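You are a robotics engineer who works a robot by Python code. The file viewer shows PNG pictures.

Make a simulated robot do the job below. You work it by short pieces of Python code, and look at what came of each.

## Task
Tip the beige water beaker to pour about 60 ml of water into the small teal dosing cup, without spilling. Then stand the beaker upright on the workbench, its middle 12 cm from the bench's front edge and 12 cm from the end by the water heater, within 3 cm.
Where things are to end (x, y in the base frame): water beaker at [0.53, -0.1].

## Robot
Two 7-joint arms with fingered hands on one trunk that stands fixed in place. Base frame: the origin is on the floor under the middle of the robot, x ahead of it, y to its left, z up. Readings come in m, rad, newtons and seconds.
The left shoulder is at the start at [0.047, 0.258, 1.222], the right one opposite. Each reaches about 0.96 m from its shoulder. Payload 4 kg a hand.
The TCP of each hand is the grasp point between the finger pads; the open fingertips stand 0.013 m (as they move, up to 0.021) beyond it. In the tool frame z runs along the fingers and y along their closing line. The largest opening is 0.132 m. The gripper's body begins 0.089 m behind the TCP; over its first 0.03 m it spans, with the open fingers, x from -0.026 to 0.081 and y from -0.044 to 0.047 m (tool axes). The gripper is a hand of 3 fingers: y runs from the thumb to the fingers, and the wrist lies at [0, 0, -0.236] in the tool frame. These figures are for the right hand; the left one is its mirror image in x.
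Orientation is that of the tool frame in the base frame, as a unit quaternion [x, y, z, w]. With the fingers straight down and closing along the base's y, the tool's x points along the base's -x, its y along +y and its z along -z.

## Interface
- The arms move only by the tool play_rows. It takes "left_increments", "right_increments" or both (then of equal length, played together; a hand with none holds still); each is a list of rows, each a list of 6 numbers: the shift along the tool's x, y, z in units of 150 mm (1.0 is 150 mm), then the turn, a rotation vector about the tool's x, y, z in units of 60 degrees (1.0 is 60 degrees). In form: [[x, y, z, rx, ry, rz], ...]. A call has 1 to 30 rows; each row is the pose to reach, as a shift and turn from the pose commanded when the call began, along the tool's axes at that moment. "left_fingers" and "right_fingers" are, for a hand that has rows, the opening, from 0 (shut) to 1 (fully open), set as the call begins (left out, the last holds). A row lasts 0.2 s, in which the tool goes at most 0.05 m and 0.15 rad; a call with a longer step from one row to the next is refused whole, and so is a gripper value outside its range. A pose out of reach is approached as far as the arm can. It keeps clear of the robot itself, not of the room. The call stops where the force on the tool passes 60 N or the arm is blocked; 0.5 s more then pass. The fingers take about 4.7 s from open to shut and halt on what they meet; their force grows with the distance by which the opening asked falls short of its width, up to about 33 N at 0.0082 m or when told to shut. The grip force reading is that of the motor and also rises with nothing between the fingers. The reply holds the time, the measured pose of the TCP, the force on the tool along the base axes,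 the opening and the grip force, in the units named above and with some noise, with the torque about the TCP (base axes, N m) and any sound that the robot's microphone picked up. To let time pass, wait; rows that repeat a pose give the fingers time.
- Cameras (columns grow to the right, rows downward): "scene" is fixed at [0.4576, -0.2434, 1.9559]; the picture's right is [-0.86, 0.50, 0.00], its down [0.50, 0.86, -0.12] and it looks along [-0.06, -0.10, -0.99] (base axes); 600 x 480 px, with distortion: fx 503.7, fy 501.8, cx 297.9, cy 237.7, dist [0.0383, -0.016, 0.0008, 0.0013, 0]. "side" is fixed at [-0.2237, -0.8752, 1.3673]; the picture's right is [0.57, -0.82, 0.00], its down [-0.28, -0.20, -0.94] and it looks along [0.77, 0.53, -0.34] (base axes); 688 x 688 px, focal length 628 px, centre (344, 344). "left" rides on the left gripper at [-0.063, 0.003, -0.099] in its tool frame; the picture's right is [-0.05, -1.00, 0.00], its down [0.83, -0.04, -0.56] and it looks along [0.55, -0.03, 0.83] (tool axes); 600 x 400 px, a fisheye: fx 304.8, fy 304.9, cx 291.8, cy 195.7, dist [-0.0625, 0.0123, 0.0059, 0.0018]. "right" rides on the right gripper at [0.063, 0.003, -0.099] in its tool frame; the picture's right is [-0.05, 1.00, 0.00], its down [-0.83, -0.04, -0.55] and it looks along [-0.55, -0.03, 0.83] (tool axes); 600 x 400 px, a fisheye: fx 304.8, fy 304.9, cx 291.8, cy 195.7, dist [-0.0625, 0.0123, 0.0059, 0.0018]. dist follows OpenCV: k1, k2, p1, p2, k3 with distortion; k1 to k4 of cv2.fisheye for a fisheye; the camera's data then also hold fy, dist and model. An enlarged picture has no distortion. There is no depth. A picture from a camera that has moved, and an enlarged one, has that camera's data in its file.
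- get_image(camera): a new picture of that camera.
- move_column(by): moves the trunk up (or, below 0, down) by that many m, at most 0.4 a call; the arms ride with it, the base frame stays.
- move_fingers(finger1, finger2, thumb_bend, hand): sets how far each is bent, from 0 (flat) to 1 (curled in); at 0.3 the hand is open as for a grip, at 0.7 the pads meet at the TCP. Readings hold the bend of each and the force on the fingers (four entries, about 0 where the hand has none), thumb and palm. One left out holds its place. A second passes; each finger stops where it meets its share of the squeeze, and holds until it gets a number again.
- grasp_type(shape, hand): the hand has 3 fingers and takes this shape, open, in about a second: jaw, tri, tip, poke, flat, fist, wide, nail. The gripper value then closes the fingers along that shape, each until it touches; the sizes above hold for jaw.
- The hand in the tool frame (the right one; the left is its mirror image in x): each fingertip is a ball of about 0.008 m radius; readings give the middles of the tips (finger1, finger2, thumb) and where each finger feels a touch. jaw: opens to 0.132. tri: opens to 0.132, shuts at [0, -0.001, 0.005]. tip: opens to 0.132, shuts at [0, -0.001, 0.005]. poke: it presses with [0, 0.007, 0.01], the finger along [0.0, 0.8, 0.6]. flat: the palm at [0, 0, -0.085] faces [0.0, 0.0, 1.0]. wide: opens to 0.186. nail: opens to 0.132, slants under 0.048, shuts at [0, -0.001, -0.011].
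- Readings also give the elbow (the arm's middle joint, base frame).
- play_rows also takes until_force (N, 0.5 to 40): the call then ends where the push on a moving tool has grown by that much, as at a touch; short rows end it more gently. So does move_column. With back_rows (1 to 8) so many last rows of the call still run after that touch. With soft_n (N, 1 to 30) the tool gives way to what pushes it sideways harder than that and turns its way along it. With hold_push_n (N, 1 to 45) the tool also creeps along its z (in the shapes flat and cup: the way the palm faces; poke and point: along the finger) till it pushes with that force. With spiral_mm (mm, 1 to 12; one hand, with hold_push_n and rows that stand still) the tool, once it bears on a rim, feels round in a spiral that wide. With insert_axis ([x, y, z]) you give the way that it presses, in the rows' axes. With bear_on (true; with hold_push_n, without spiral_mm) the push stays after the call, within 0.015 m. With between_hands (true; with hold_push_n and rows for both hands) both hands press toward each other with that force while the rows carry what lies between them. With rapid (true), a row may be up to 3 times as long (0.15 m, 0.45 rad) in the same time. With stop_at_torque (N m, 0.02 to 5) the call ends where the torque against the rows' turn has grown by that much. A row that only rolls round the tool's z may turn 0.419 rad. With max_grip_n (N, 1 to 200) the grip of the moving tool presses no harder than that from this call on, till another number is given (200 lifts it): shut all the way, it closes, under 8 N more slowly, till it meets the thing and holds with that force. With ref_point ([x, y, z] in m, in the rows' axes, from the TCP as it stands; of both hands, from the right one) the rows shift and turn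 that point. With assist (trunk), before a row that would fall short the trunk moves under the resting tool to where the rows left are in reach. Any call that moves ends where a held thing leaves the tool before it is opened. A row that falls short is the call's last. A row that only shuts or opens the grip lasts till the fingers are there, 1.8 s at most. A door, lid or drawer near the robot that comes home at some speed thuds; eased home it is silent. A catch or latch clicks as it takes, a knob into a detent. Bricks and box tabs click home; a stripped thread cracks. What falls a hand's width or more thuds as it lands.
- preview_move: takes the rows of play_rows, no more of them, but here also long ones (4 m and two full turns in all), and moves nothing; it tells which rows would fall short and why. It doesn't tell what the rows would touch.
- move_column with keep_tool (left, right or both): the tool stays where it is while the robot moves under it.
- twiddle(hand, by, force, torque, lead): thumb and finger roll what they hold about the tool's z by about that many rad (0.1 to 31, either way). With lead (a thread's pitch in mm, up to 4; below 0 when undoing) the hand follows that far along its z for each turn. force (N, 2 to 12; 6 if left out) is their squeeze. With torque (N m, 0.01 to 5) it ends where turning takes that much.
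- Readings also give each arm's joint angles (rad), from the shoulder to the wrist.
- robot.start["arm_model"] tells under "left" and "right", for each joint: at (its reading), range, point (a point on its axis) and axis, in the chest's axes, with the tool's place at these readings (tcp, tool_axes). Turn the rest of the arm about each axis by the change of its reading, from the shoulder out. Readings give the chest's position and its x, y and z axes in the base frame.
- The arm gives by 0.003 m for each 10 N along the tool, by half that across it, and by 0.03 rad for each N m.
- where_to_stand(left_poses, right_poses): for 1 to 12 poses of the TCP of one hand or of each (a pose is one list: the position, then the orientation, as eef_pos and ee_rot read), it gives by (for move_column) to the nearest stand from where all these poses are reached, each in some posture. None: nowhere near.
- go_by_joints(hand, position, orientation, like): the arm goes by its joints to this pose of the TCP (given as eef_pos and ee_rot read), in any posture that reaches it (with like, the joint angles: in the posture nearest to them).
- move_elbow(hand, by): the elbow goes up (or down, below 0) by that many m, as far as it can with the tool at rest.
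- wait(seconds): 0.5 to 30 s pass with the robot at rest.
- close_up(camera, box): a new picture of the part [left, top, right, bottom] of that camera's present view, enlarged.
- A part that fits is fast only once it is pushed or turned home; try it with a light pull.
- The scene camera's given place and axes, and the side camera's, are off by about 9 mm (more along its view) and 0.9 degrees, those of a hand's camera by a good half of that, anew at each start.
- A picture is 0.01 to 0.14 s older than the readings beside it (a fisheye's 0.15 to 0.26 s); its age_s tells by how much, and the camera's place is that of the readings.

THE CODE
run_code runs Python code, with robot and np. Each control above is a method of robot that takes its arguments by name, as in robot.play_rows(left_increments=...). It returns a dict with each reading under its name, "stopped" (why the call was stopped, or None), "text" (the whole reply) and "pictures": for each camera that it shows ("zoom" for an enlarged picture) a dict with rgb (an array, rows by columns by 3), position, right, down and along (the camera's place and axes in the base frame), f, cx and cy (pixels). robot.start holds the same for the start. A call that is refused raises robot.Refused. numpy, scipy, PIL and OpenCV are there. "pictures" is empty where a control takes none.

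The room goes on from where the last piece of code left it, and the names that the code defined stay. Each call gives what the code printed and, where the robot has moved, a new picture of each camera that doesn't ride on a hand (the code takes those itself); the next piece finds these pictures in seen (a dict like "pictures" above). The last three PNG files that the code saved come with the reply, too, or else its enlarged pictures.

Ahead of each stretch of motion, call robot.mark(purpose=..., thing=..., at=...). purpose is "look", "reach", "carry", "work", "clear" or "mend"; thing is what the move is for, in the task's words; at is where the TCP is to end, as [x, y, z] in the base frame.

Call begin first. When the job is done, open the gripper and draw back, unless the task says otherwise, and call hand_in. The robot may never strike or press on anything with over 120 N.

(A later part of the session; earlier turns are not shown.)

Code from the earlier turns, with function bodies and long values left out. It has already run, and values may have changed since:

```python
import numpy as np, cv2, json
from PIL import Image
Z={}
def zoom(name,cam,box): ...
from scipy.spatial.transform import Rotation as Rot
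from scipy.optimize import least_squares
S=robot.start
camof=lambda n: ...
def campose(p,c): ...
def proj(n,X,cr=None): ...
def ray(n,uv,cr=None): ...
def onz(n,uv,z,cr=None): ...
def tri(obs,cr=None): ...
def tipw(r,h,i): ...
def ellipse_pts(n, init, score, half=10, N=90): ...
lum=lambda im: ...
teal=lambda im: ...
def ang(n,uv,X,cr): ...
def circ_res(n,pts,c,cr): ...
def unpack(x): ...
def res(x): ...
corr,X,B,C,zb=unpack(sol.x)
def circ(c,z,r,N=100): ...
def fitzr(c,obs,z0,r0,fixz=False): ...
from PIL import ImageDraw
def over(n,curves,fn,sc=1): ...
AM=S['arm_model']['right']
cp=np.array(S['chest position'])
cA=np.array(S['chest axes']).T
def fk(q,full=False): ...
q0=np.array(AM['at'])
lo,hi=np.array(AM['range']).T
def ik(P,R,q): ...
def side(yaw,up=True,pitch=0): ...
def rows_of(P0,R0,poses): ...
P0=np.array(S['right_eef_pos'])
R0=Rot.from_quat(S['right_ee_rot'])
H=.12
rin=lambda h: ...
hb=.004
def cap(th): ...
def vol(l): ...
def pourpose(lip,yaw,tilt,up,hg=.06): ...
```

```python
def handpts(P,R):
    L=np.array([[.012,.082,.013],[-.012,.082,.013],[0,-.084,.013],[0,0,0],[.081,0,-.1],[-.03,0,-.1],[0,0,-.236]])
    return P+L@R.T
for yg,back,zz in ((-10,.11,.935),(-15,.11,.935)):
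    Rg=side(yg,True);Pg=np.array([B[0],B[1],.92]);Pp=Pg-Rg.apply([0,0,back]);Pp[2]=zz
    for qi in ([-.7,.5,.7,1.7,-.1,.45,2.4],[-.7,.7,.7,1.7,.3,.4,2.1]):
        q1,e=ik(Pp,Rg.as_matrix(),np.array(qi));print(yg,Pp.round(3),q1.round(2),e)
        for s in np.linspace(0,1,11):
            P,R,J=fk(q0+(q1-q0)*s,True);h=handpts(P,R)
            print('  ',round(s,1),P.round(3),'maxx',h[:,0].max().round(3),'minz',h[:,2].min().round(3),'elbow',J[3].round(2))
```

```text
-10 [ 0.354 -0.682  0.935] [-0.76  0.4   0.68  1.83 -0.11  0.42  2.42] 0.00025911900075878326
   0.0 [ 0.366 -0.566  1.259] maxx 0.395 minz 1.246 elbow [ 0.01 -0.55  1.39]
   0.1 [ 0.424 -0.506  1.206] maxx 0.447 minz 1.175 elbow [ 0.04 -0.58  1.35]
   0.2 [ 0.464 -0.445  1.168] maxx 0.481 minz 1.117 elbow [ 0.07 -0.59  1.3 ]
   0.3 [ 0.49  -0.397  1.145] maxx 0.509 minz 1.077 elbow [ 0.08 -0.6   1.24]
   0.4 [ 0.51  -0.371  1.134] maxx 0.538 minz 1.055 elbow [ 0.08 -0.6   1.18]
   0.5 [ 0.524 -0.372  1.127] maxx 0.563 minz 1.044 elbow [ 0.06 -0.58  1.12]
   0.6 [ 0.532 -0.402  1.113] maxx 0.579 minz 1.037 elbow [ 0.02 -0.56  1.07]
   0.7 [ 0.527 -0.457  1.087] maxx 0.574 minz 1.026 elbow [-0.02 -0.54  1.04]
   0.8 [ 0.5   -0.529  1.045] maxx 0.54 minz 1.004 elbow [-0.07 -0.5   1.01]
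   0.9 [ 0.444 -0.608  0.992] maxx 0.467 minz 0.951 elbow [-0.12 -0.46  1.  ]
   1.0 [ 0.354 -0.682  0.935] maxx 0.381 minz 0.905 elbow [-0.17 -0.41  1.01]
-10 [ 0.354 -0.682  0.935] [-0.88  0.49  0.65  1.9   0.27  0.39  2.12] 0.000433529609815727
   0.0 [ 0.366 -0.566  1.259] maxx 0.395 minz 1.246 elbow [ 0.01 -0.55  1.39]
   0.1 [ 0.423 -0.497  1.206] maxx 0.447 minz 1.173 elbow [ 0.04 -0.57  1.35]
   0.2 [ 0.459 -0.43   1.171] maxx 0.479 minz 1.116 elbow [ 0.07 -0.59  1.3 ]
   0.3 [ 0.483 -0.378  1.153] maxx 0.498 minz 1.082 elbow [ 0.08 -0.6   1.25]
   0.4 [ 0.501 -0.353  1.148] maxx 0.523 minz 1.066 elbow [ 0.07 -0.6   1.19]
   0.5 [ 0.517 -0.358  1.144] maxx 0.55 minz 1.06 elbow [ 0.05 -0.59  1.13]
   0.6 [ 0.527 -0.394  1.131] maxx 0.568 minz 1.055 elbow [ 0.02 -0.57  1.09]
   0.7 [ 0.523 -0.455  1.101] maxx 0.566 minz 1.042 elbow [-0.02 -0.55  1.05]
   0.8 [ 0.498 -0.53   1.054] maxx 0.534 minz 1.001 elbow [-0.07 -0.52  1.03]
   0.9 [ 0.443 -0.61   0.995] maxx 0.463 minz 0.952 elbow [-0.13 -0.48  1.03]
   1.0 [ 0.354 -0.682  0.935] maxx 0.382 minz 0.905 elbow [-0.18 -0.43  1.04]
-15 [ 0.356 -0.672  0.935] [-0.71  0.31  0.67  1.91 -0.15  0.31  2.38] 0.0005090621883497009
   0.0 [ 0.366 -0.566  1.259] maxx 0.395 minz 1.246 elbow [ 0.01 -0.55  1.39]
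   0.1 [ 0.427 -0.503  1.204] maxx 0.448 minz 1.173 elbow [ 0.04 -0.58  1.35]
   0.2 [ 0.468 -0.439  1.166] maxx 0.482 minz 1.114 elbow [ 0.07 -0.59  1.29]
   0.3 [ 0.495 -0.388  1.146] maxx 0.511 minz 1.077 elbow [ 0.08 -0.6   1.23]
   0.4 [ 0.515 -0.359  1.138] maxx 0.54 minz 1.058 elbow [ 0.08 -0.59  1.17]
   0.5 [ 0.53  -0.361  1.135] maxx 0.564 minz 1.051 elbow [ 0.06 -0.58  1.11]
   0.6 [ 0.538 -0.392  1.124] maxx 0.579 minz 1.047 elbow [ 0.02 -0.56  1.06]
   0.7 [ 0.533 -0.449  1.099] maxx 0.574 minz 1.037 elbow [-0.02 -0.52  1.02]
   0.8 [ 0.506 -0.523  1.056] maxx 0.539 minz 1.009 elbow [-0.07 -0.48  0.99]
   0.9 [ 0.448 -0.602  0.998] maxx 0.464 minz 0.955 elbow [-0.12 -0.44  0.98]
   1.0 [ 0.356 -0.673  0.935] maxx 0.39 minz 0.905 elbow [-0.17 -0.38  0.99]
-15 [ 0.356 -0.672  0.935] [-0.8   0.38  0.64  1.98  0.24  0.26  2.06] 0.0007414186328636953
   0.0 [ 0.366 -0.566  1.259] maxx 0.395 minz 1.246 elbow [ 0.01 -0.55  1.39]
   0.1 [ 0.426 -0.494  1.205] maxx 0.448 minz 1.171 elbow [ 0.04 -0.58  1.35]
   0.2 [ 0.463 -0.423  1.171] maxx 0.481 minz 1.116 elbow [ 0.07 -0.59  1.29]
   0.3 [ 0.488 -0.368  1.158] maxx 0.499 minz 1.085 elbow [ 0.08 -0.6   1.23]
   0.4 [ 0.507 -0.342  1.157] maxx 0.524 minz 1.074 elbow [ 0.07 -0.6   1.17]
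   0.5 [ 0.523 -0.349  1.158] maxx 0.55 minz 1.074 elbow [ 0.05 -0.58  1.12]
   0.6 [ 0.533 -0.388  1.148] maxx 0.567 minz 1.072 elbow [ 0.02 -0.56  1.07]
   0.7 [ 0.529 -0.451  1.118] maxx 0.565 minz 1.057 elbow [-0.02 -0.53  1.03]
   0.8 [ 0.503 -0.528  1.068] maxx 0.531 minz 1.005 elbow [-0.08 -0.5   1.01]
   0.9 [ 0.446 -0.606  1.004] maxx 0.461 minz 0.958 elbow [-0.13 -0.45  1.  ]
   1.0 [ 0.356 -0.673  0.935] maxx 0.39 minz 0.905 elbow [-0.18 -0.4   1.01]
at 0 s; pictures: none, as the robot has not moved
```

```python
from scipy.spatial.transform import Slerp
from scipy.special import comb
def bez(pts,s):
    n=len(pts)-1;return sum(comb(n,i)*s**i*(1-s)**(n-i)*np.array(p) for i,p in enumerate(pts))
ss=lambda x:(lambda u:u*u*(3-2*u))(np.clip(x,0,1))
yg=-5;Rg=side(yg,True);Pg=np.array([B[0],B[1],.92])+Rg.apply([0,0,.002])
def reach(s,c1,c2,pa,pb):
    P=bez([P0,c1,c2,Pg-Rg.apply([0,0,.13])+[0,0,.05],Pg-Rg.apply([0,0,.075])+[0,0,.015]],s)
    rv=(side(yg,False)*R0.inv()).as_rotvec()
    return P,Rot.from_rotvec(rv*s**pa)*R0*Rot.from_euler('z',np.pi*s**pb)
lip=np.array([C[0],C[1]-.012,.95])
rest=[(Pg,Rg),(Pg+[0,0,.05],Rg),(np.array([.5,-.5,.98]),side(8,True)),pourpose(lip+[0,-.03,.06],20,0,True),pourpose(lip,20,40,True),pourpose(lip,20,70,True),pourpose(lip+[0,0,.1],20,0,True),(np.array([.527,-.098,1.02]),side(35,True)),(np.array([.527,-.098,.92]),side(35,True)),(np.array([.527-.09,-.098-.06,.94]),side(35,True))]
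for c1,c2 in (([.37,-.58,1.17],[.36,-.64,1.05]),([.42,-.52,1.15],[.42,-.58,1.03]),([.46,-.46,1.15],[.45,-.5,1.05])):
  for pa,pb in ((1,1),(1.5,1),(1.5,.7),(2,1)):
    poses=[reach(s,c1,c2,pa,pb) for s in np.linspace(0,1,21)[1:]];q=q0
    for P,R in poses:q,e=ik(P,R.as_matrix(),q)
    print(c1,pa,pb,q.round(2),round(e,3),robot.preview_move(right_increments=rows_of(P0,R0,poses+rest))['text'].split('\n')[0][:230])
```

```text
[0.37, -0.58, 1.17] 1 1 [ 2.38  2.57 -2.51  1.73  0.03  0.47  2.37] 0.0 right hand would fall short: row 20, 21, 22, 23 (row 20: joint 5 at its end (1 is at the shoulder); short by 0.003 m and 1.536 rad; another posture of the arm reaches the last pose; with assist the robot looks for a place from whi
[0.37, -0.58, 1.17] 1.5 1 [ 2.39  2.57 -2.51  1.73  0.03  0.47  2.37] 0.001 right hand would fall short: row 20, 21, 22, 23 (row 20: joint 5 at its end (1 is at the shoulder); short by 0.003 m and 1.553 rad; another posture of the arm reaches the last pose; with assist the robot looks for a place from whi
[0.37, -0.58, 1.17] 1.5 0.7 [ 2.39  2.57 -2.51  1.73  0.03  0.47  2.37] 0.001 right hand would fall short: row 20, 21, 22, 23 (row 20: joint 5 at its end (1 is at the shoulder); short by 0.003 m and 1.536 rad; another posture of the arm reaches the last pose; with assist the robot looks for a place from whi
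[0.37, -0.58, 1.17] 2 1 [ 2.39  2.57 -2.51  1.73  0.02  0.47  2.38] 0.002 right hand would fall short: row 20, 21, 22, 23 (row 20: joint 5 at its end (1 is at the shoulder); short by 0.003 m and 1.536 rad; another posture of the arm reaches the last pose; with assist the robot looks for a place from whi
[0.42, -0.52, 1.15] 1 1 [ 2.38  2.57 -2.51  1.73  0.03  0.47  2.37] 0.0 right hand would fall short: row 20, 21, 22, 23 (row 20: joint 5 at its end (1 is at the shoulder); short by 0.003 m and 1.536 rad; another posture of the arm reaches the last pose; with assist the robot looks for a place from whi
[0.42, -0.52, 1.15] 1.5 1 [ 2.39  2.57 -2.51  1.73  0.03  0.47  2.37] 0.001 right hand would fall short: row 20, 21, 22, 23 (row 20: joint 5 at its end (1 is at the shoulder); short by 0.003 m and 1.553 rad; another posture of the arm reaches the last pose; with assist the robot looks for a place from whi
[0.42, -0.52, 1.15] 1.5 0.7 [ 2.39  2.57 -2.51  1.73  0.03  0.47  2.37] 0.001 right hand would fall short: row 20, 21, 22, 23 (row 20: joint 5 at its end (1 is at the shoulder); short by 0.003 m and 1.536 rad; another posture of the arm reaches the last pose; with assist the robot looks for a place from whi
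[0.42, -0.52, 1.15] 2 1 [ 2.39  2.57 -2.51  1.73  0.02  0.47  2.38] 0.002 right hand would fall short: row 20, 21, 22, 23 (row 20: joint 5 at its end (1 is at the shoulder); short by 0.003 m and 1.536 rad; another posture of the arm reaches the last pose; with assist the robot looks for a place from whi
[0.46, -0.46, 1.15] 1 1 [ 2.38  2.57 -2.51  1.73  0.03  0.47  2.37] 0.0 right hand would fall short: row 20, 21, 22, 23 (row 20: joint 5 at its end (1 is at the shoulder); short by 0.003 m and 1.536 rad; another posture of the arm reaches the last pose; with assist the robot looks for a place from whi
[0.46, -0.46, 1.15] 1.5 1 [ 2.39  2.57 -2.51  1.73  0.03  0.47  2.37] 0.001 right hand would fall short: row 20, 21, 22, 23 (row 20: joint 5 at its end (1 is at the shoulder); short by 0.003 m and 1.553 rad; another posture of the arm reaches the last pose; with assist the robot looks for a place from whi
[0.46, -0.46, 1.15] 1.5 0.7 [ 2.39  2.57 -2.51  1.73  0.03  0.47  2.37] 0.001 right hand would fall short: row 20, 21, 22, 23 (row 20: joint 5 at its end (1 is at the shoulder); short by 0.003 m and 1.536 rad; another posture of the arm reaches the last pose; with assist the robot looks for a place from whi
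[0.46, -0.46, 1.15] 2 1 [ 2.39  2.57 -2.51  1.73  0.02  0.47  2.38] 0.002 right hand would fall short: row 20, 21, 22, 23 (row 20: joint 5 at its end (1 is at the shoulder); short by 0.003 m and 1.536 rad; another posture of the arm reaches the last pose; with assist the robot looks for a place from whi
at 0 s; pictures: scene, side
```

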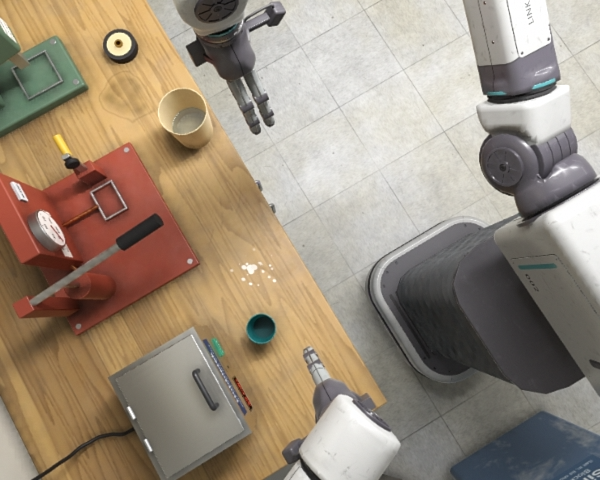

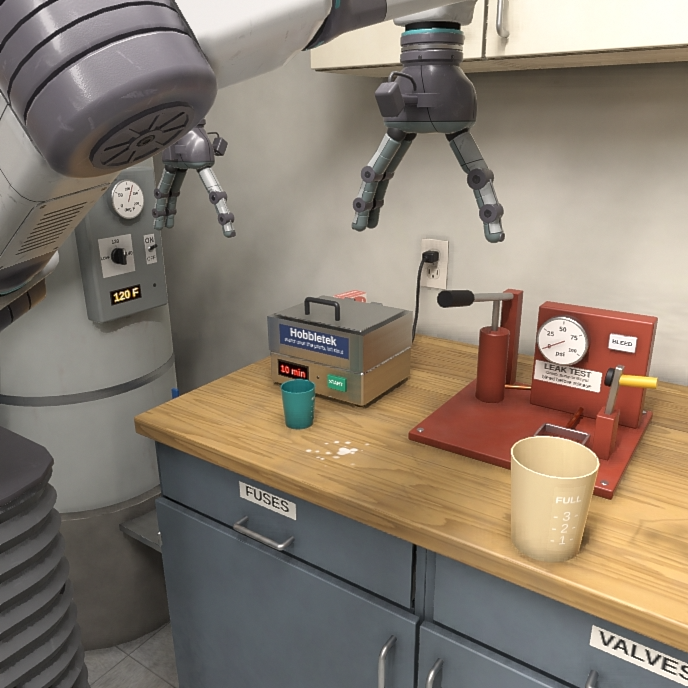

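```python
from scipy.optimize import minimize
Ppre=Pg-Rg.apply([0,0,.10])+[0,0,.02]
def clear(h):
    dh=np.sqrt(np.maximum(.585-h[:,0],0)**2+(h[:,1]+.489)**2+(h[:,2]-1.112)**2).min()-.015
    db=np.hypot(np.maximum(np.hypot(h[:,0]-B[0],h[:,1]-B[1])-.05,0),np.maximum(h[:,2]-.98,0)).min()
    return dh,db
qpre,_=ik(Ppre,Rg.as_matrix(),np.array([-.7,.55,.7,1.7,-.1,.5,2.4]));print(qpre)
def cost(q1,pr=False):
    L=0;A=0;Pl,Rl=fk(q0);pen=0
    for s in np.linspace(0,1,9)[1:]:
        P,R,J=fk(q0+(q1-q0)*s,True);L+=np.linalg.norm(P-Pl);A+=Rot.from_matrix(R@Rl.T).magnitude();Pl,Rl=P,R
        c=clear(handpts(P,R));pen+=max(.11-c[0],0)**2+max(.08-c[1],0)**2
        if pr:print(round(s,2),P.round(3),R[:,2].round(2),np.round(c,3),J[3].round(2))
    L2=np.linalg.norm(Ppre-Pl);A2=Rot.from_matrix(Rg.as_matrix()@Rl.T).magnitude()
    if pr:print(L,L2,A,A2)
    return L+1.1*L2+.1*(A+1.2*A2)+200*pen+.01*np.sum((q1-qpre)**2)
for m in (1.0,.8):
    bd=list(zip(lo+.3,hi-.4));bd[1]=(0,m)
    o=minimize(cost,np.clip(.3*q0+.7*qpre,[b[0] for b in bd],[b[1] for b in bd]),bounds=bd,method='SLSQP',options={'maxiter':60});print(o.x.round(2));cost(o.x,True)
    globals()['qm%d'%(m*10)]=o.x
```

```text
[-0.78323633  0.51161036  0.68510817  1.74594034 -0.08196777  0.5157358
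  2.46238833]
[-0.19  0.99  0.66  1.04 -0.71  1.61  2.53]
0.12 [ 0.406 -0.545  1.243] [ 0.07  0.16 -0.98] [0.194 0.241] [ 0.03 -0.57  1.36]
0.25 [ 0.437 -0.531  1.227] [ 0.12  0.34 -0.93] [0.167 0.212] [ 0.06 -0.59  1.32]
0.38 [ 0.46  -0.525  1.211] [ 0.18  0.5  -0.84] [0.146 0.188] [ 0.07 -0.59  1.27]
0.5 [ 0.476 -0.531  1.194] [ 0.25  0.65 -0.72] [0.126 0.167] [ 0.08 -0.6   1.23]
0.62 [ 0.483 -0.549  1.172] [ 0.33  0.75 -0.57] [0.109 0.146] [ 0.08 -0.6   1.18]
0.75 [ 0.48  -0.579  1.143] [ 0.43  0.81 -0.4 ] [0.11  0.123] [ 0.07 -0.59  1.13]
0.88 [ 0.463 -0.618  1.105] [ 0.55  0.8  -0.23] [0.144 0.098] [ 0.05 -0.57  1.09]
1.0 [ 0.43  -0.663  1.059] [ 0.68  0.72 -0.09] [0.212 0.079] [ 0.02 -0.55  1.05]
0.33931968038172466 0.1386383957726821 2.2098759697270918 1.07527453799253
[-0.18  0.8   0.85  1.19 -0.9   1.61  2.58]
0.12 [ 0.408 -0.539  1.241] [ 0.07  0.16 -0.98] [0.193 0.239] [ 0.04 -0.57  1.35]
0.25 [ 0.44  -0.518  1.225] [ 0.14  0.33 -0.93] [0.169 0.213] [ 0.06 -0.59  1.3 ]
0.38 [ 0.463 -0.509  1.21 ] [ 0.21  0.5  -0.84] [0.143 0.192] [ 0.07 -0.6   1.25]
0.5 [ 0.476 -0.513  1.194] [ 0.28  0.65 -0.71] [0.124 0.174] [ 0.08 -0.6   1.2 ]
0.62 [ 0.48  -0.531  1.174] [ 0.37  0.75 -0.54] [0.114 0.155] [ 0.07 -0.59  1.14]
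0.75 [ 0.472 -0.563  1.145] [ 0.48  0.8  -0.37] [0.109 0.133] [ 0.06 -0.57  1.09]
0.88 [ 0.449 -0.604  1.105] [ 0.6   0.77 -0.2 ] [0.144 0.11 ] [ 0.04 -0.55  1.04]
1.0 [ 0.407 -0.649  1.055] [ 0.73  0.68 -0.06] [0.215 0.079] [ 0.01 -0.52  1.01]
0.3571480313186227 0.12969409059426423 2.2450787711454745 1.04153809699288
at 0 s; pictures: none, as the robot has not moved
```

```python
bd=list(zip(lo+.3,hi-.5));bd[1]=(0,.8);bd[4]=(-.5,1);bd[5]=(0,1.3)
o=minimize(cost,np.clip(qm8,[b[0] for b in bd],[b[1] for b in bd]),bounds=bd,method='SLSQP',options={'maxiter':80});qm=o.x;print(qm.round(2));cost(qm,True)
print(fk(qm))
```

```text
[ 0.01  0.8   0.68  0.98 -0.5   1.3   2.5 ]
0.12 [ 0.417 -0.54   1.251] [ 0.13  0.21 -0.97] [0.196 0.244] [ 0.03 -0.57  1.35]
0.25 [ 0.458 -0.523  1.249] [ 0.25  0.42 -0.87] [0.175 0.227] [ 0.06 -0.59  1.3 ]
0.38 [ 0.489 -0.52   1.25 ] [ 0.36  0.61 -0.71] [0.137 0.219] [ 0.07 -0.6   1.25]
0.5 [ 0.511 -0.535  1.249] [ 0.47  0.74 -0.49] [0.114 0.212] [ 0.08 -0.6   1.2 ]
0.62 [ 0.522 -0.571  1.238] [ 0.58  0.78 -0.24] [0.105 0.198] [ 0.09 -0.59  1.14]
0.75 [ 0.521 -0.623  1.211] [0.68 0.73 0.  ] [0.116 0.171] [ 0.08 -0.57  1.09]
0.88 [ 0.502 -0.686  1.161] [0.79 0.58 0.21] [0.151 0.129] [ 0.07 -0.55  1.04]
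1.0 [ 0.462 -0.75   1.088] [0.87 0.34 0.35] [0.213 0.079] [ 0.05 -0.52  1.  ]
0.44591059730766225 0.1858747831004051 2.749039089484407 0.6805250865507656
(array([ 0.46191037, -0.74962436,  1.08780559]), array([[-0.45606664,  0.19038107,  0.86934369],
       [ 0.28339551, -0.894916  ,  0.34469137],
       [ 0.84359299,  0.40366586,  0.35415694]]))
at 0 s; pictures: none, as the robot has not moved
```

```python
for q1 in (qm8,[-0.3,0.85,0.78,1.3,-0.6,1.35,2.5],[-0.3,0.9,0.8,1.25,-0.65,1.45,2.5],[-0.35,0.9,0.85,1.35,-0.7,1.4,2.5],[-0.4,0.95,0.85,1.35,-0.6,1.35,2.45]):
    q1=np.array(q1);print(q1.round(2));cost(q1,True)
    P1,R1=fk(q1);sl=Slerp([0,1],Rot.concatenate([Rot.from_matrix(R1),Rg]));q=q1
    for s in np.linspace(0,1,6)[1:]: q,e=ik(P1+(Ppre-P1)*s,sl(s).as_matrix(),q)
    print('-> pre',q.round(2))
```

```text
[-0.18  0.8   0.85  1.19 -0.9   1.61  2.58]
0.12 [ 0.408 -0.539  1.241] [ 0.07  0.16 -0.98] [0.193 0.239] [ 0.04 -0.57  1.35]
0.25 [ 0.44  -0.518  1.225] [ 0.14  0.33 -0.93] [0.169 0.213] [ 0.06 -0.59  1.3 ]
0.38 [ 0.463 -0.509  1.21 ] [ 0.21  0.5  -0.84] [0.143 0.192] [ 0.07 -0.6   1.25]
0.5 [ 0.476 -0.513  1.194] [ 0.28  0.65 -0.71] [0.124 0.174] [ 0.08 -0.6   1.2 ]
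0.62 [ 0.48  -0.531  1.174] [ 0.37  0.75 -0.54] [0.114 0.155] [ 0.07 -0.59  1.14]
0.75 [ 0.472 -0.563  1.145] [ 0.48  0.8  -0.37] [0.109 0.133] [ 0.06 -0.57  1.09]
0.88 [ 0.449 -0.604  1.105] [ 0.6   0.77 -0.2 ] [0.144 0.11 ] [ 0.04 -0.55  1.04]
1.0 [ 0.407 -0.649  1.055] [ 0.73  0.68 -0.06] [0.215 0.079] [ 0.01 -0.52  1.01]
0.3571480313186227 0.12969409059426423 2.2450787711454745 1.04153809699288
-> pre [-0.43  0.28  0.91  1.61 -0.89  0.77  3.  ]
[-0.3   0.85  0.78  1.3  -0.6   1.35  2.5 ]
0.12 [ 0.414 -0.529  1.235] [ 0.08  0.18 -0.98] [0.19  0.234] [ 0.04 -0.57  1.35]
0.25 [ 0.449 -0.498  1.218] [ 0.15  0.38 -0.91] [0.157 0.209] [ 0.06 -0.59  1.31]
0.38 [ 0.475 -0.479  1.206] [ 0.21  0.57 -0.79] [0.12 0.2 ] [ 0.08 -0.6   1.26]
0.5 [ 0.492 -0.477  1.196] [ 0.29  0.72 -0.63] [0.102 0.197] [ 0.08 -0.6   1.2 ]
0.62 [ 0.5   -0.495  1.185] [ 0.39  0.81 -0.43] [0.097 0.19 ] [ 0.07 -0.59  1.15]
0.75 [ 0.496 -0.533  1.167] [ 0.52  0.82 -0.23] [0.098 0.172] [ 0.05 -0.58  1.1 ]
0.88 [ 0.477 -0.586  1.139] [ 0.66  0.75 -0.05] [0.133 0.142] [ 0.02 -0.56  1.06]
1.0 [ 0.436 -0.65   1.101] [0.79 0.6  0.09] [0.194 0.099] [-0.01 -0.53  1.02]
0.3814234438287072 0.18097447946749834 2.362357857174666 0.9517136588560191
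-> pre [-0.54  0.34  0.83  1.64 -0.68  0.67  2.88]
[-0.3   0.9   0.8   1.25 -0.65  1.45  2.5 ]
0.12 [ 0.411 -0.532  1.238] [ 0.07  0.17 -0.98] [0.192 0.237] [ 0.04 -0.57  1.36]
0.25 [ 0.445 -0.505  1.221] [ 0.13  0.36 -0.92] [0.164 0.212] [ 0.06 -0.59  1.31]
0.38 [ 0.469 -0.489  1.209] [ 0.2   0.54 -0.82] [0.133 0.198] [ 0.08 -0.6   1.26]
0.5 [ 0.484 -0.489  1.198] [ 0.27  0.69 -0.67] [0.116 0.19 ] [ 0.08 -0.6   1.21]
0.62 [ 0.491 -0.507  1.185] [ 0.36  0.79 -0.49] [0.105 0.18 ] [ 0.07 -0.59  1.16]
0.75 [ 0.486 -0.542  1.166] [ 0.48  0.82 -0.3 ] [0.11  0.161] [ 0.05 -0.58  1.11]
0.88 [ 0.466 -0.592  1.139] [ 0.62  0.78 -0.12] [0.144 0.133] [ 0.03 -0.56  1.07]
1.0 [ 0.426 -0.651  1.102] [0.75 0.66 0.02] [0.211 0.104] [-0.01 -0.54  1.04]
0.3604560593838395 0.1782617365359472 2.25783516856838 1.0372585097303078
-> pre [-0.51  0.32  0.85  1.63 -0.74  0.7   2.92]
[-0.35  0.9   0.85  1.35 -0.7   1.4   2.5 ]
0.12 [ 0.412 -0.529  1.236] [ 0.07  0.17 -0.98] [0.191 0.235] [ 0.04 -0.57  1.36]
0.25 [ 0.446 -0.498  1.217] [ 0.13  0.35 -0.93] [0.159 0.211] [ 0.06 -0.59  1.31]
0.38 [ 0.47  -0.478  1.204] [ 0.19  0.53 -0.83] [0.126 0.2  ] [ 0.08 -0.6   1.26]
0.5 [ 0.485 -0.475  1.194] [ 0.27  0.68 -0.69] [0.109 0.195] [ 0.08 -0.6   1.21]
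0.62 [ 0.491 -0.489  1.183] [ 0.36  0.78 -0.52] [0.102 0.188] [ 0.07 -0.59  1.16]
0.75 [ 0.487 -0.523  1.167] [ 0.48  0.81 -0.34] [0.102 0.172] [ 0.05 -0.58  1.11]
0.88 [ 0.468 -0.572  1.145] [ 0.62  0.77 -0.17] [0.132 0.146] [ 0.02 -0.56  1.07]
1.0 [ 0.43  -0.632  1.115] [ 0.76  0.65 -0.04] [0.196 0.117] [-0.02 -0.54  1.04]
0.35686391252808475 0.19648868290294894 2.191664449001447 1.0973729757700534
-> pre [-0.51  0.32  0.85  1.63 -0.74  0.7   2.92]
[-0.4   0.95  0.85  1.35 -0.6   1.35  2.45]
0.12 [ 0.413 -0.527  1.236] [ 0.07  0.17 -0.98] [0.192 0.236] [ 0.04 -0.57  1.36]
0.25 [ 0.448 -0.494  1.219] [ 0.13  0.36 -0.92] [0.159 0.214] [ 0.06 -0.59  1.32]
0.38 [ 0.472 -0.473  1.208] [ 0.19  0.54 -0.82] [0.122 0.206] [ 0.08 -0.6   1.27]
0.5 [ 0.488 -0.469  1.2  ] [ 0.27  0.69 -0.67] [0.104 0.204] [ 0.08 -0.6   1.22]
0.62 [ 0.496 -0.485  1.192] [ 0.36  0.79 -0.49] [0.102 0.198] [ 0.07 -0.6   1.17]
0.75 [ 0.492 -0.521  1.18 ] [ 0.49  0.82 -0.31] [0.105 0.182] [ 0.05 -0.59  1.13]
0.88 [ 0.474 -0.574  1.162] [ 0.63  0.77 -0.14] [0.133 0.155] [ 0.02 -0.57  1.09]
1.0 [ 0.436 -0.639  1.137] [ 0.77  0.64 -0.01] [0.19  0.125] [-0.02 -0.55  1.06]
0.36409750977231903 0.21653960248614 2.202283380654846 1.0976366647526294
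-> pre [-0.56  0.36  0.81  1.65 -0.62  0.65  2.85]
at 0 s; pictures: none, as the robot has not moved
```

```python
q1=np.array([-0.3,0.85,0.74,1.27,-0.6,1.42,2.5]);cost(q1,True)
P1,R1=fk(q1);R1=Rot.from_matrix(R1)
robot.mark(purpose='reach',thing='water beaker',at=Pg.tolist())
r=robot.go_by_joints(hand='right',position=P1.tolist(),orientation=R1.as_quat().tolist(),like=q1.tolist())
print(r['text'])
cmd=(P1,R1)
sl=Slerp([0,1],Rot.concatenate([R1,Rg]))
def appr(s):
    return bez([P1,P1+[-.06,-.03,-.05],Pg-Rg.apply([0,0,.16])+[0,0,.03],Pg-Rg.apply([0,0,.11]),Pg-Rg.apply([0,0,.06])],s),sl(float(np.sin(min(s/.8,1)*np.pi/2)))
poses=[appr(s) for s in np.linspace(0,1,15)[1:]]
for P,R in poses:print(P.round(3),np.round(clear(handpts(P,R.as_matrix())[[0,1,2,4]]),3))
print(robot.preview_move(right_increments=rows_of(P1,R1,poses+rest))['text'])
```

```text
0.12 [ 0.411 -0.53   1.234] [ 0.07  0.19 -0.98] [0.19  0.232] [ 0.04 -0.57  1.35]
0.25 [ 0.445 -0.501  1.214] [ 0.12  0.39 -0.91] [0.158 0.205] [ 0.06 -0.59  1.31]
0.38 [ 0.47  -0.483  1.199] [ 0.18  0.57 -0.8 ] [0.127 0.193] [ 0.08 -0.6   1.26]
0.5 [ 0.485 -0.481  1.185] [ 0.26  0.73 -0.64] [0.109 0.187] [ 0.08 -0.6   1.2 ]
0.62 [ 0.492 -0.497  1.17 ] [ 0.35  0.82 -0.45] [0.095 0.18 ] [ 0.07 -0.59  1.15]
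0.75 [ 0.488 -0.531  1.148] [ 0.47  0.85 -0.25] [0.097 0.163] [ 0.05 -0.58  1.1 ]
0.88 [ 0.469 -0.58   1.118] [ 0.61  0.79 -0.07] [0.127 0.125] [ 0.02 -0.56  1.06]
1.0 [ 0.429 -0.638  1.078] [0.75 0.65 0.07] [0.203 0.081] [-0.01 -0.53  1.02]
0.3718686428147878 0.16143186059860976 2.333180921140055 0.9812335048828271
time_s: 4.0
left_eef_pos: [0.4816, -0.0965, 1.2021]
left_ee_rot: [0.0, 1.0, 0.0, -0.001]
left_contact_force: [-0.4, -0.4, -0.2]
left_wrist_torque: [-0.02, 0.0, 0.02]
left_gripper_width: 0.1319
left_grasp_force: 0.1
left_shape: jaw
left_bend: [0.3, 0.3, 0.3]
left_finger forces: [0.0, 0.0, 0.0, 0.0, 0.0, 0.0]
left_fingertips: [[-0.0124, 0.0738, 0.0048], [0.0122, 0.0737, 0.0051], [-0.0005, -0.0753, 0.0047]]
left_joint angles: [1.901, 0.035, -1.267, 1.171, -1.484, 1.937, -0.386]
left_elbow: [0.3773, 0.2413, 1.3065]
right_eef_pos: [0.4298, -0.6392, 1.0766]
right_ee_rot: [0.536, 0.418, 0.732, -0.036]
right_contact_force: [-0.5, 0.1, 0.0]
right_wrist_torque: [-0.01, 0.01, -0.02]
right_gripper_width: 0.1321
right_grasp_force: 0.1
right_shape: jaw
right_bend: [0.3, 0.3, 0.3]
right_finger forces: [0.0, 0.0, 0.0, 0.0, 0.1, 0.0]
right_fingertips: [[0.0121, 0.0737, 0.0053], [-0.012, 0.0743, 0.0046], [0.0003, -0.0748, 0.0038]]
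right_joint angles: [-0.752, 1.045, 0.726, 1.375, -0.133, 1.281, 2.229]
right_elbow: [-0.0546, -0.5638, 1.1057]
trunk travel left (down, up): [-0.253, 0.208]
chest position: [0.012, -0.0039, 1.225]
chest axes: [[0.9933, 0.0003, -0.1153], [0.0, 1.0, 0.0028], [0.1153, -0.0028, 0.9933]]
[ 0.412 -0.646  1.063] [0.221 0.105]
[ 0.396 -0.654  1.046] [0.234 0.092]
[ 0.381 -0.661  1.03 ] [0.247 0.068]
[ 0.368 -0.667  1.013] [0.257 0.051]
[ 0.358 -0.672  0.997] [0.266 0.048]
[ 0.351 -0.677  0.982] [0.274 0.056]
[ 0.348 -0.681  0.968] [0.279 0.066]
[ 0.347 -0.684  0.955] [0.282 0.072]
[ 0.35  -0.687  0.945] [0.283 0.074]
[ 0.357 -0.69   0.936] [0.283 0.072]
[ 0.366 -0.692  0.929] [0.281 0.067]
[ 0.377 -0.693  0.924] [0.277 0.059]
[ 0.391 -0.695  0.921] [0.271 0.051]
[ 0.405 -0.696  0.92 ] [0.264 0.044]
every row is in reach
right fingertips at the last pose, as now bent (base frame): [[0.484, -0.216, 0.952], [0.484, -0.216, 0.928], [0.397, -0.094, 0.94]]
at 4 s; pictures: scene, side
```

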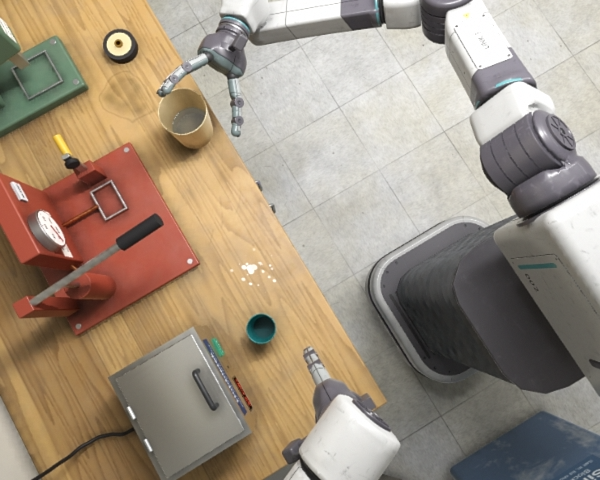

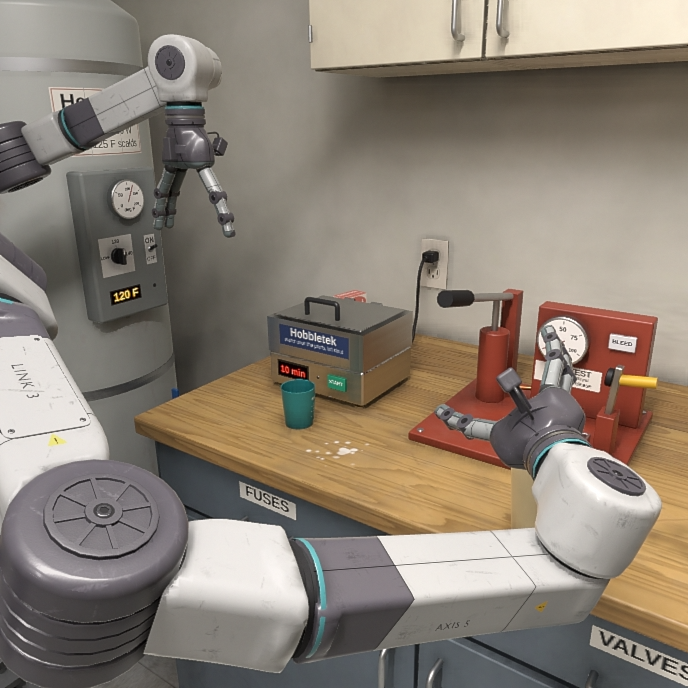

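```python
r=robot.get_image(camera='right');p=r['pictures']['right'];print(p['position'])
Image.fromarray(p['rgb']).resize((1200,800),Image.LANCZOS).save('right1.png')
zoom('s7','scene',[145,25,275,155])
Sx=robot.preview_move(right_increments=[[0]*6])
print([k for k in Sx.keys()],[k for k in r.keys()])
```

```text
[ 0.3303 -0.6809  1.1222]
s7 (479, 600, 3) {'position': array([ 0.4576, -0.2434,  1.9559]), 'right': array([-0.8638,  0.5039,  0.    ]), 'down': array([ 0.5002,  0.8575, -0.12  ]), 'along': array([-0.0605, -0.1037, -0.9928]), 'f': 1860.5, 'cx': 623.8, 'cy': 784.4, 'age_s': 0.101}
['stopped', 'text', 'every row is in reach', 'right fingertips at the last pose, as now bent (base frame)', 'pictures'] ['stopped', 'text', 'taken', 'pictures']
at 4 s; pictures: scene, side, right1.png, s7.png
```

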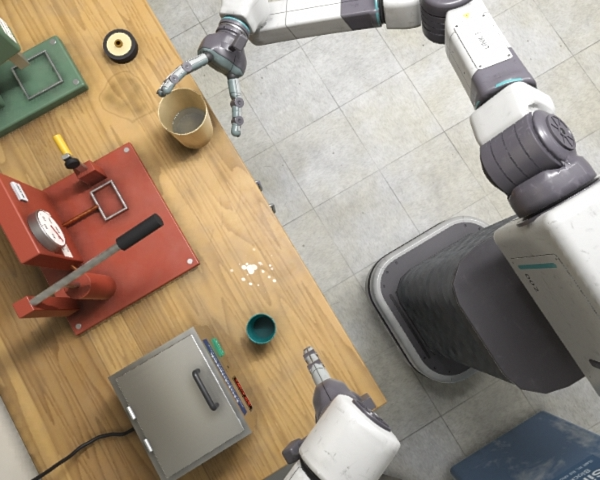

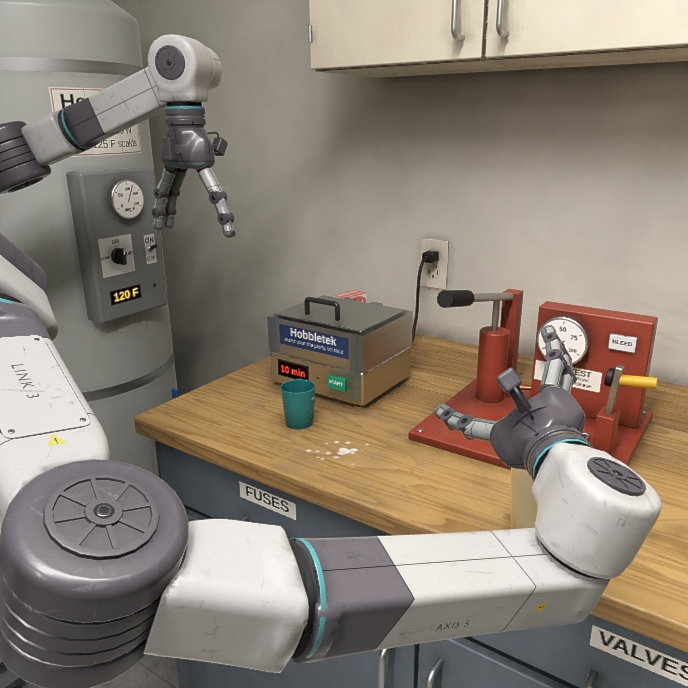

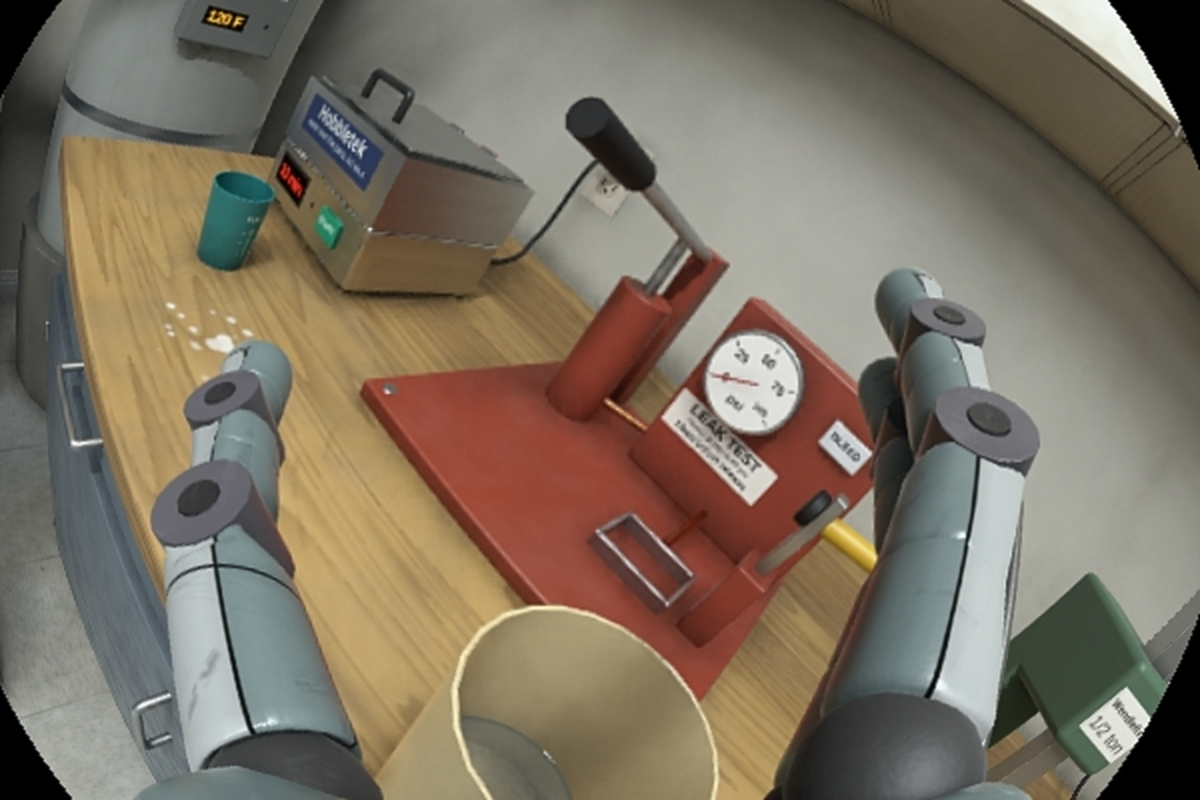

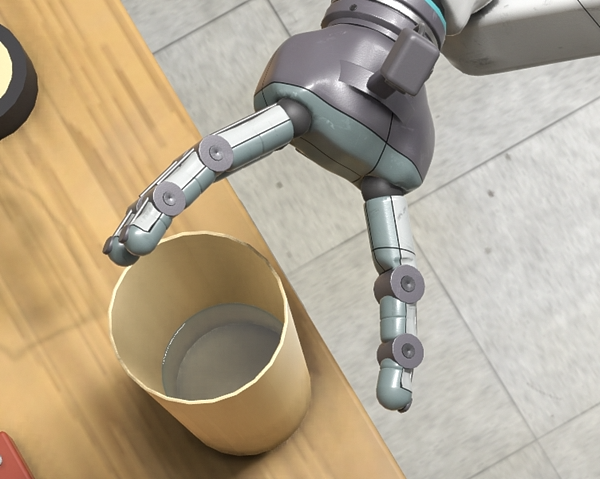

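```python
zoom('r7','right',[190,290,370,400]);zoom('r8','right',[85,75,155,145])
over('r7',[(circ(B,.98,.0487),'red'),(circ(B,.899,.0406),'blue'),(circ(B,.896,.0416),'green')],'o.png',2)
over('r8',[(circ(C,C[2],C[3]),'red'),(circ(C,.86,.0255),'red')],'r8.png',1)
Pm=np.array([0.4298,-0.6392,1.0766]);Rm=Rot.from_quat([0.536,0.418,0.732,-0.036])
print(proj('s7',Pm+Rm.apply(S['right_fingertips'])))
def intool(n,uv,x,P,R):
    t,d=ray(n,uv);t=R.inv().apply(t-P);d=R.inv().apply(d);return t+d*((x-t[0])/d[:,0])[:,None]
print(intool('s7',[(216,153),(170,199)],.024,Pm,Rm).round(4),intool('s7',[(293,117)],.012,Pm,Rm).round(4),intool('s7',[(407,284),(408,352)],.013,Pm,Rm).round(4),intool('s7',[(382,190)],.0,Pm,Rm).round(4))
```

```text
r7 (600, 600, 3) {'position': array([ 0.3303, -0.6809,  1.1222]), 'right': array([ 0.5218, -0.6665,  0.5324]), 'down': array([-0.0892, -0.6633, -0.743 ]), 'along': array([ 0.8484,  0.3401, -0.4056]), 'f': 788.1, 'cx': 342.8, 'cy': -170.9, 'age_s': 0.226}
r8 (600, 600, 3) {'position': array([ 0.3303, -0.6809,  1.1222]), 'right': array([ 0.5218, -0.6665,  0.5324]), 'down': array([-0.0892, -0.6633, -0.743 ]), 'along': array([ 0.8484,  0.3401, -0.4056]), 'f': 1434.8, 'cx': 1309.4, 'cy': 813.2, 'age_s': 0.226}
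[[140.60219433 237.83462636]
 [122.89791841 247.34857378]
 [392.95602325 390.96989349]]
[[ 0.024   0.0595 -0.0463]
 [ 0.024   0.0709 -0.0142]] [[ 0.012   0.0291 -0.09  ]] [[ 0.013  -0.0563 -0.0456]
 [ 0.013  -0.0699 -0.0138]] [[ 0.     -0.0303 -0.0888]]
at 4 s; pictures: r7.png, o.png, r8.png
```

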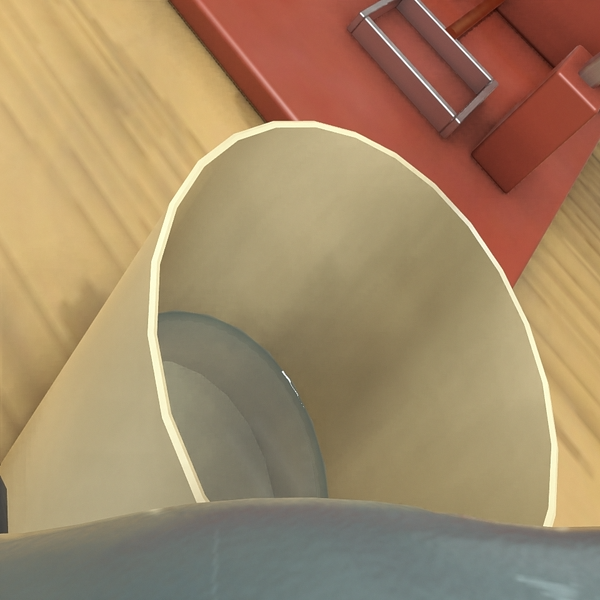

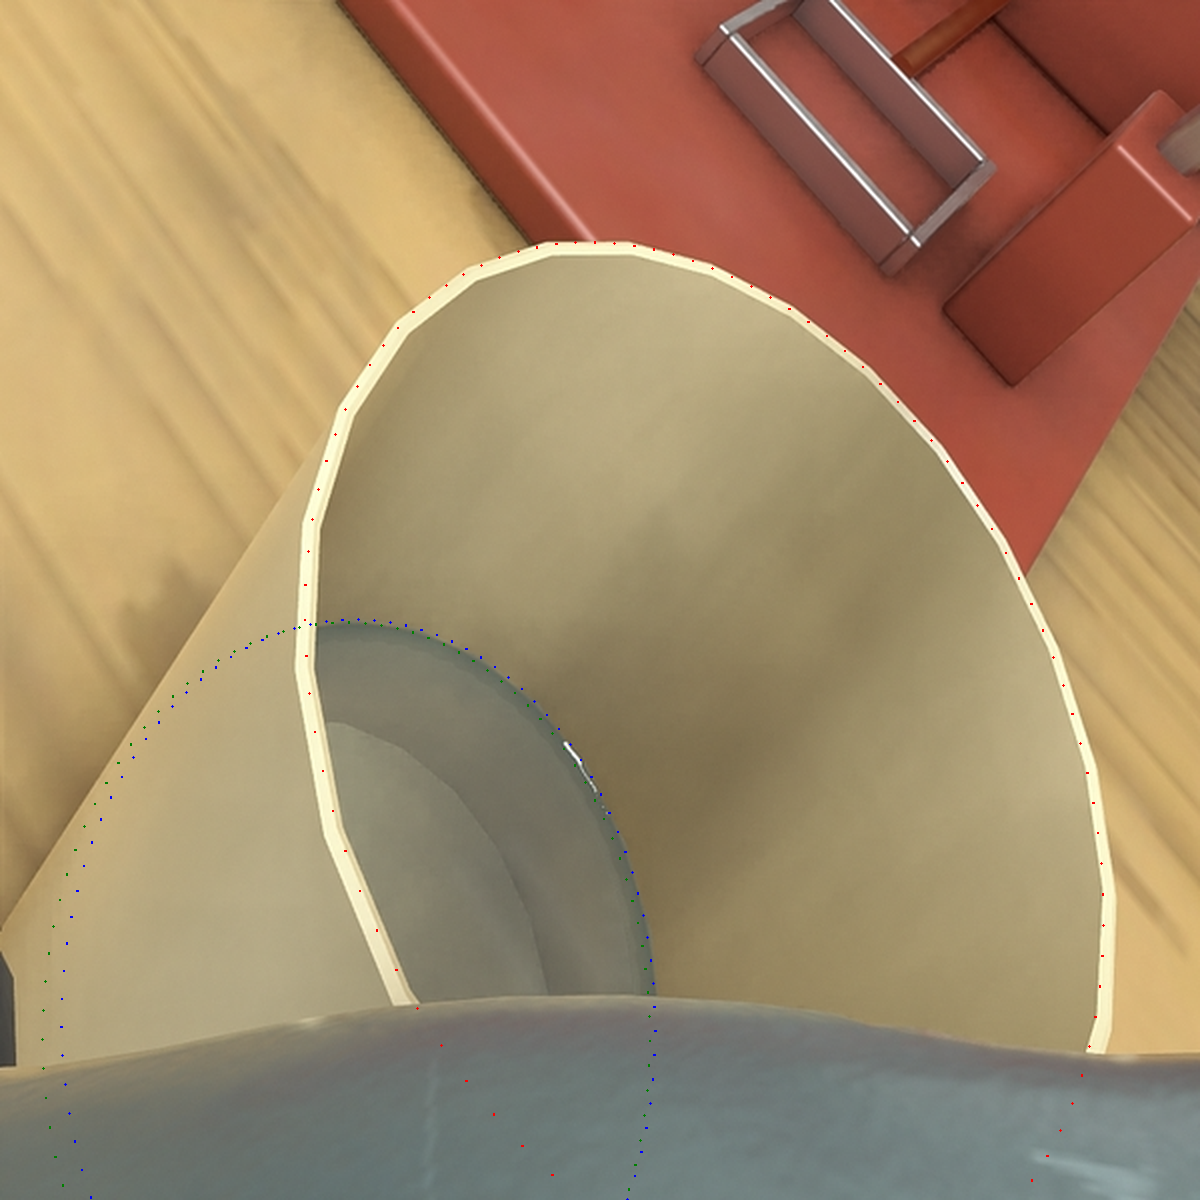

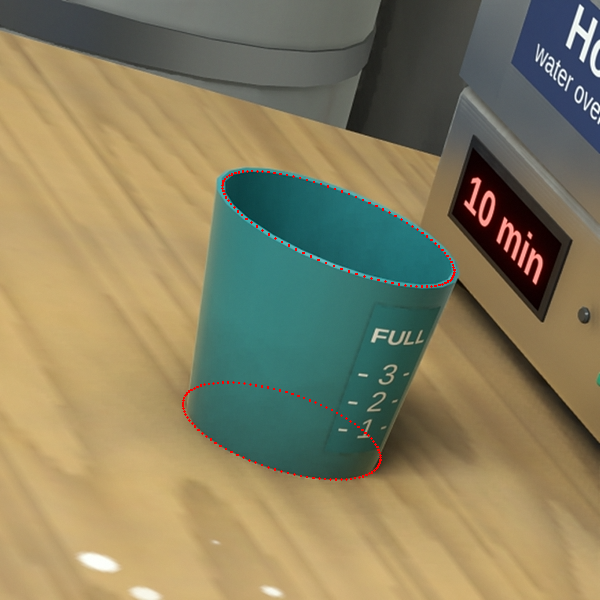

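```python
def show(r,keys=('time_s','stopped','right_eef_pos','right_ee_rot','right_contact_force','right_wrist_torque','right_gripper_width','right_grasp_force','right_bend','right_finger forces','right_fingertips','right_joint angles','right_elbow')):
    for k in r:
        if k in keys or (not k.startswith('left') and k not in S and k not in('text','pictures')): print(k,r[k])
def play(poses,**kw):
    global cmd,last
    prev=cmd
    for P,R in poses:
        assert np.linalg.norm(P-prev[0])<.0499 and (prev[1].inv()*R).magnitude()<.1499,(np.linalg.norm(P-prev[0]),(prev[1].inv()*R).magnitude())
        prev=(P,R)
    last=robot.play_rows(right_increments=[[float(a) for a in x] for x in rows_of(cmd[0],cmd[1],poses)],**kw)
    cmd=poses[-1];show(last)
    Pm=np.array(last['right_eef_pos']);Rm=Rot.from_quat(last['right_ee_rot'])
    print('err',(Pm-cmd[0]).round(4),np.degrees((Rm*cmd[1].inv()).as_rotvec()).round(2))
    return last
Pg=np.array([B[0],B[1],.92])+Rg.apply([0,0,.004])
def appr(s):
    return bez([P1,P1+[-.06,-.03,-.05],Pg-Rg.apply([0,0,.18])+[0,0,.01],Pg-Rg.apply([0,0,.11]),Pg],s),sl(float(ss(s/.72)))
u=np.linspace(0,1,21)[1:]
poses=[appr(s) for s in .35*np.sin(u*np.pi/2)+.65*ss(u)]
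pr=cmd
for P,R in poses:
    print(P.round(3),np.round(clear(handpts(P,R.as_matrix())[[0,1,2,4]])[1],3),np.linalg.norm(P-pr[0]).round(3),round((pr[1].inv()*R).magnitude(),3));pr=(P,R)
robot.mark(purpose='reach',thing='water beaker',at=Pg.tolist())
r=play(poses)
p=robot.get_image(camera='right')['pictures']['right'];Image.fromarray(p['rgb']).resize((1200,800),Image.LANCZOS).save('right1.png')
zoom('s8','scene',[145,60,275,164]);
```

```text
[ 0.421 -0.642  1.071] 0.103 0.011 0.006
[ 0.411 -0.646  1.062] 0.101 0.014 0.022
[ 0.399 -0.651  1.05 ] 0.102 0.017 0.046
[ 0.386 -0.657  1.036] 0.088 0.02 0.073
[ 0.374 -0.662  1.021] 0.068 0.021 0.099
[ 0.362 -0.667  1.005] 0.049 0.021 0.121
[ 0.353 -0.672  0.989] 0.044 0.019 0.135
[ 0.347 -0.677  0.974] 0.054 0.017 0.138
[ 0.345 -0.681  0.96 ] 0.065 0.014 0.128
[ 0.348 -0.684  0.948] 0.071 0.013 0.106
[ 0.356 -0.688  0.939] 0.071 0.012 0.073
[ 0.367 -0.69   0.932] 0.065 0.014 0.032
[ 0.382 -0.693  0.927] 0.056 0.016 0.001
[ 0.398 -0.695  0.923] 0.046 0.017 0.0
[ 0.415 -0.697  0.922] 0.039 0.017 0.0
[ 0.431 -0.698  0.921] 0.034 0.016 0.0
[ 0.446 -0.699  0.92 ] 0.032 0.014 0.0
[ 0.457 -0.7    0.92 ] 0.032 0.011 0.0
[ 0.464 -0.701  0.92 ] 0.033 0.007 0.0
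[ 0.466 -0.701  0.92 ] 0.034 0.003 0.0
stopped None
time_s 8.4
right_eef_pos [0.4666, -0.7011, 0.92]
right_ee_rot [0.707, -0.034, 0.706, 0.03]
right_contact_force [0.6, 0.1, 0.3]
right_wrist_torque [0.01, -0.02, -0.02]
right_gripper_width 0.1321
right_grasp_force 0.1
right_bend [0.3, 0.3, 0.3]
right_finger forces [0.0, 0.0, 0.0, 0.0, 0.0, 0.1]
right_fingertips [[0.0121, 0.0737, 0.0053], [-0.012, 0.0743, 0.0046], [0.0003, -0.0748, 0.0038]]
right_joint angles [-0.532, 0.665, 0.497, 1.599, 0.016, 0.401, 2.365]
right_elbow [-0.0838, -0.4821, 1.0005]
right joints allow a turn about the tool's z of [1.396, -6.109]
err [0.0002 0.0002 0.    ] [ 0.33  0.07 -0.19]
s8 (479, 600, 3) {'position': array([ 0.4576, -0.2434,  1.9559]), 'right': array([-0.8638,  0.5039,  0.    ]), 'down': array([ 0.5002,  0.8575, -0.12  ]), 'along': array([-0.0605, -0.1037, -0.9928]), 'f': 2319.8, 'cx': 703.9, 'cy': 818.4, 'age_s': 0.106}
at 8 s; pictures: scene, side, right1.png, s8.png
```

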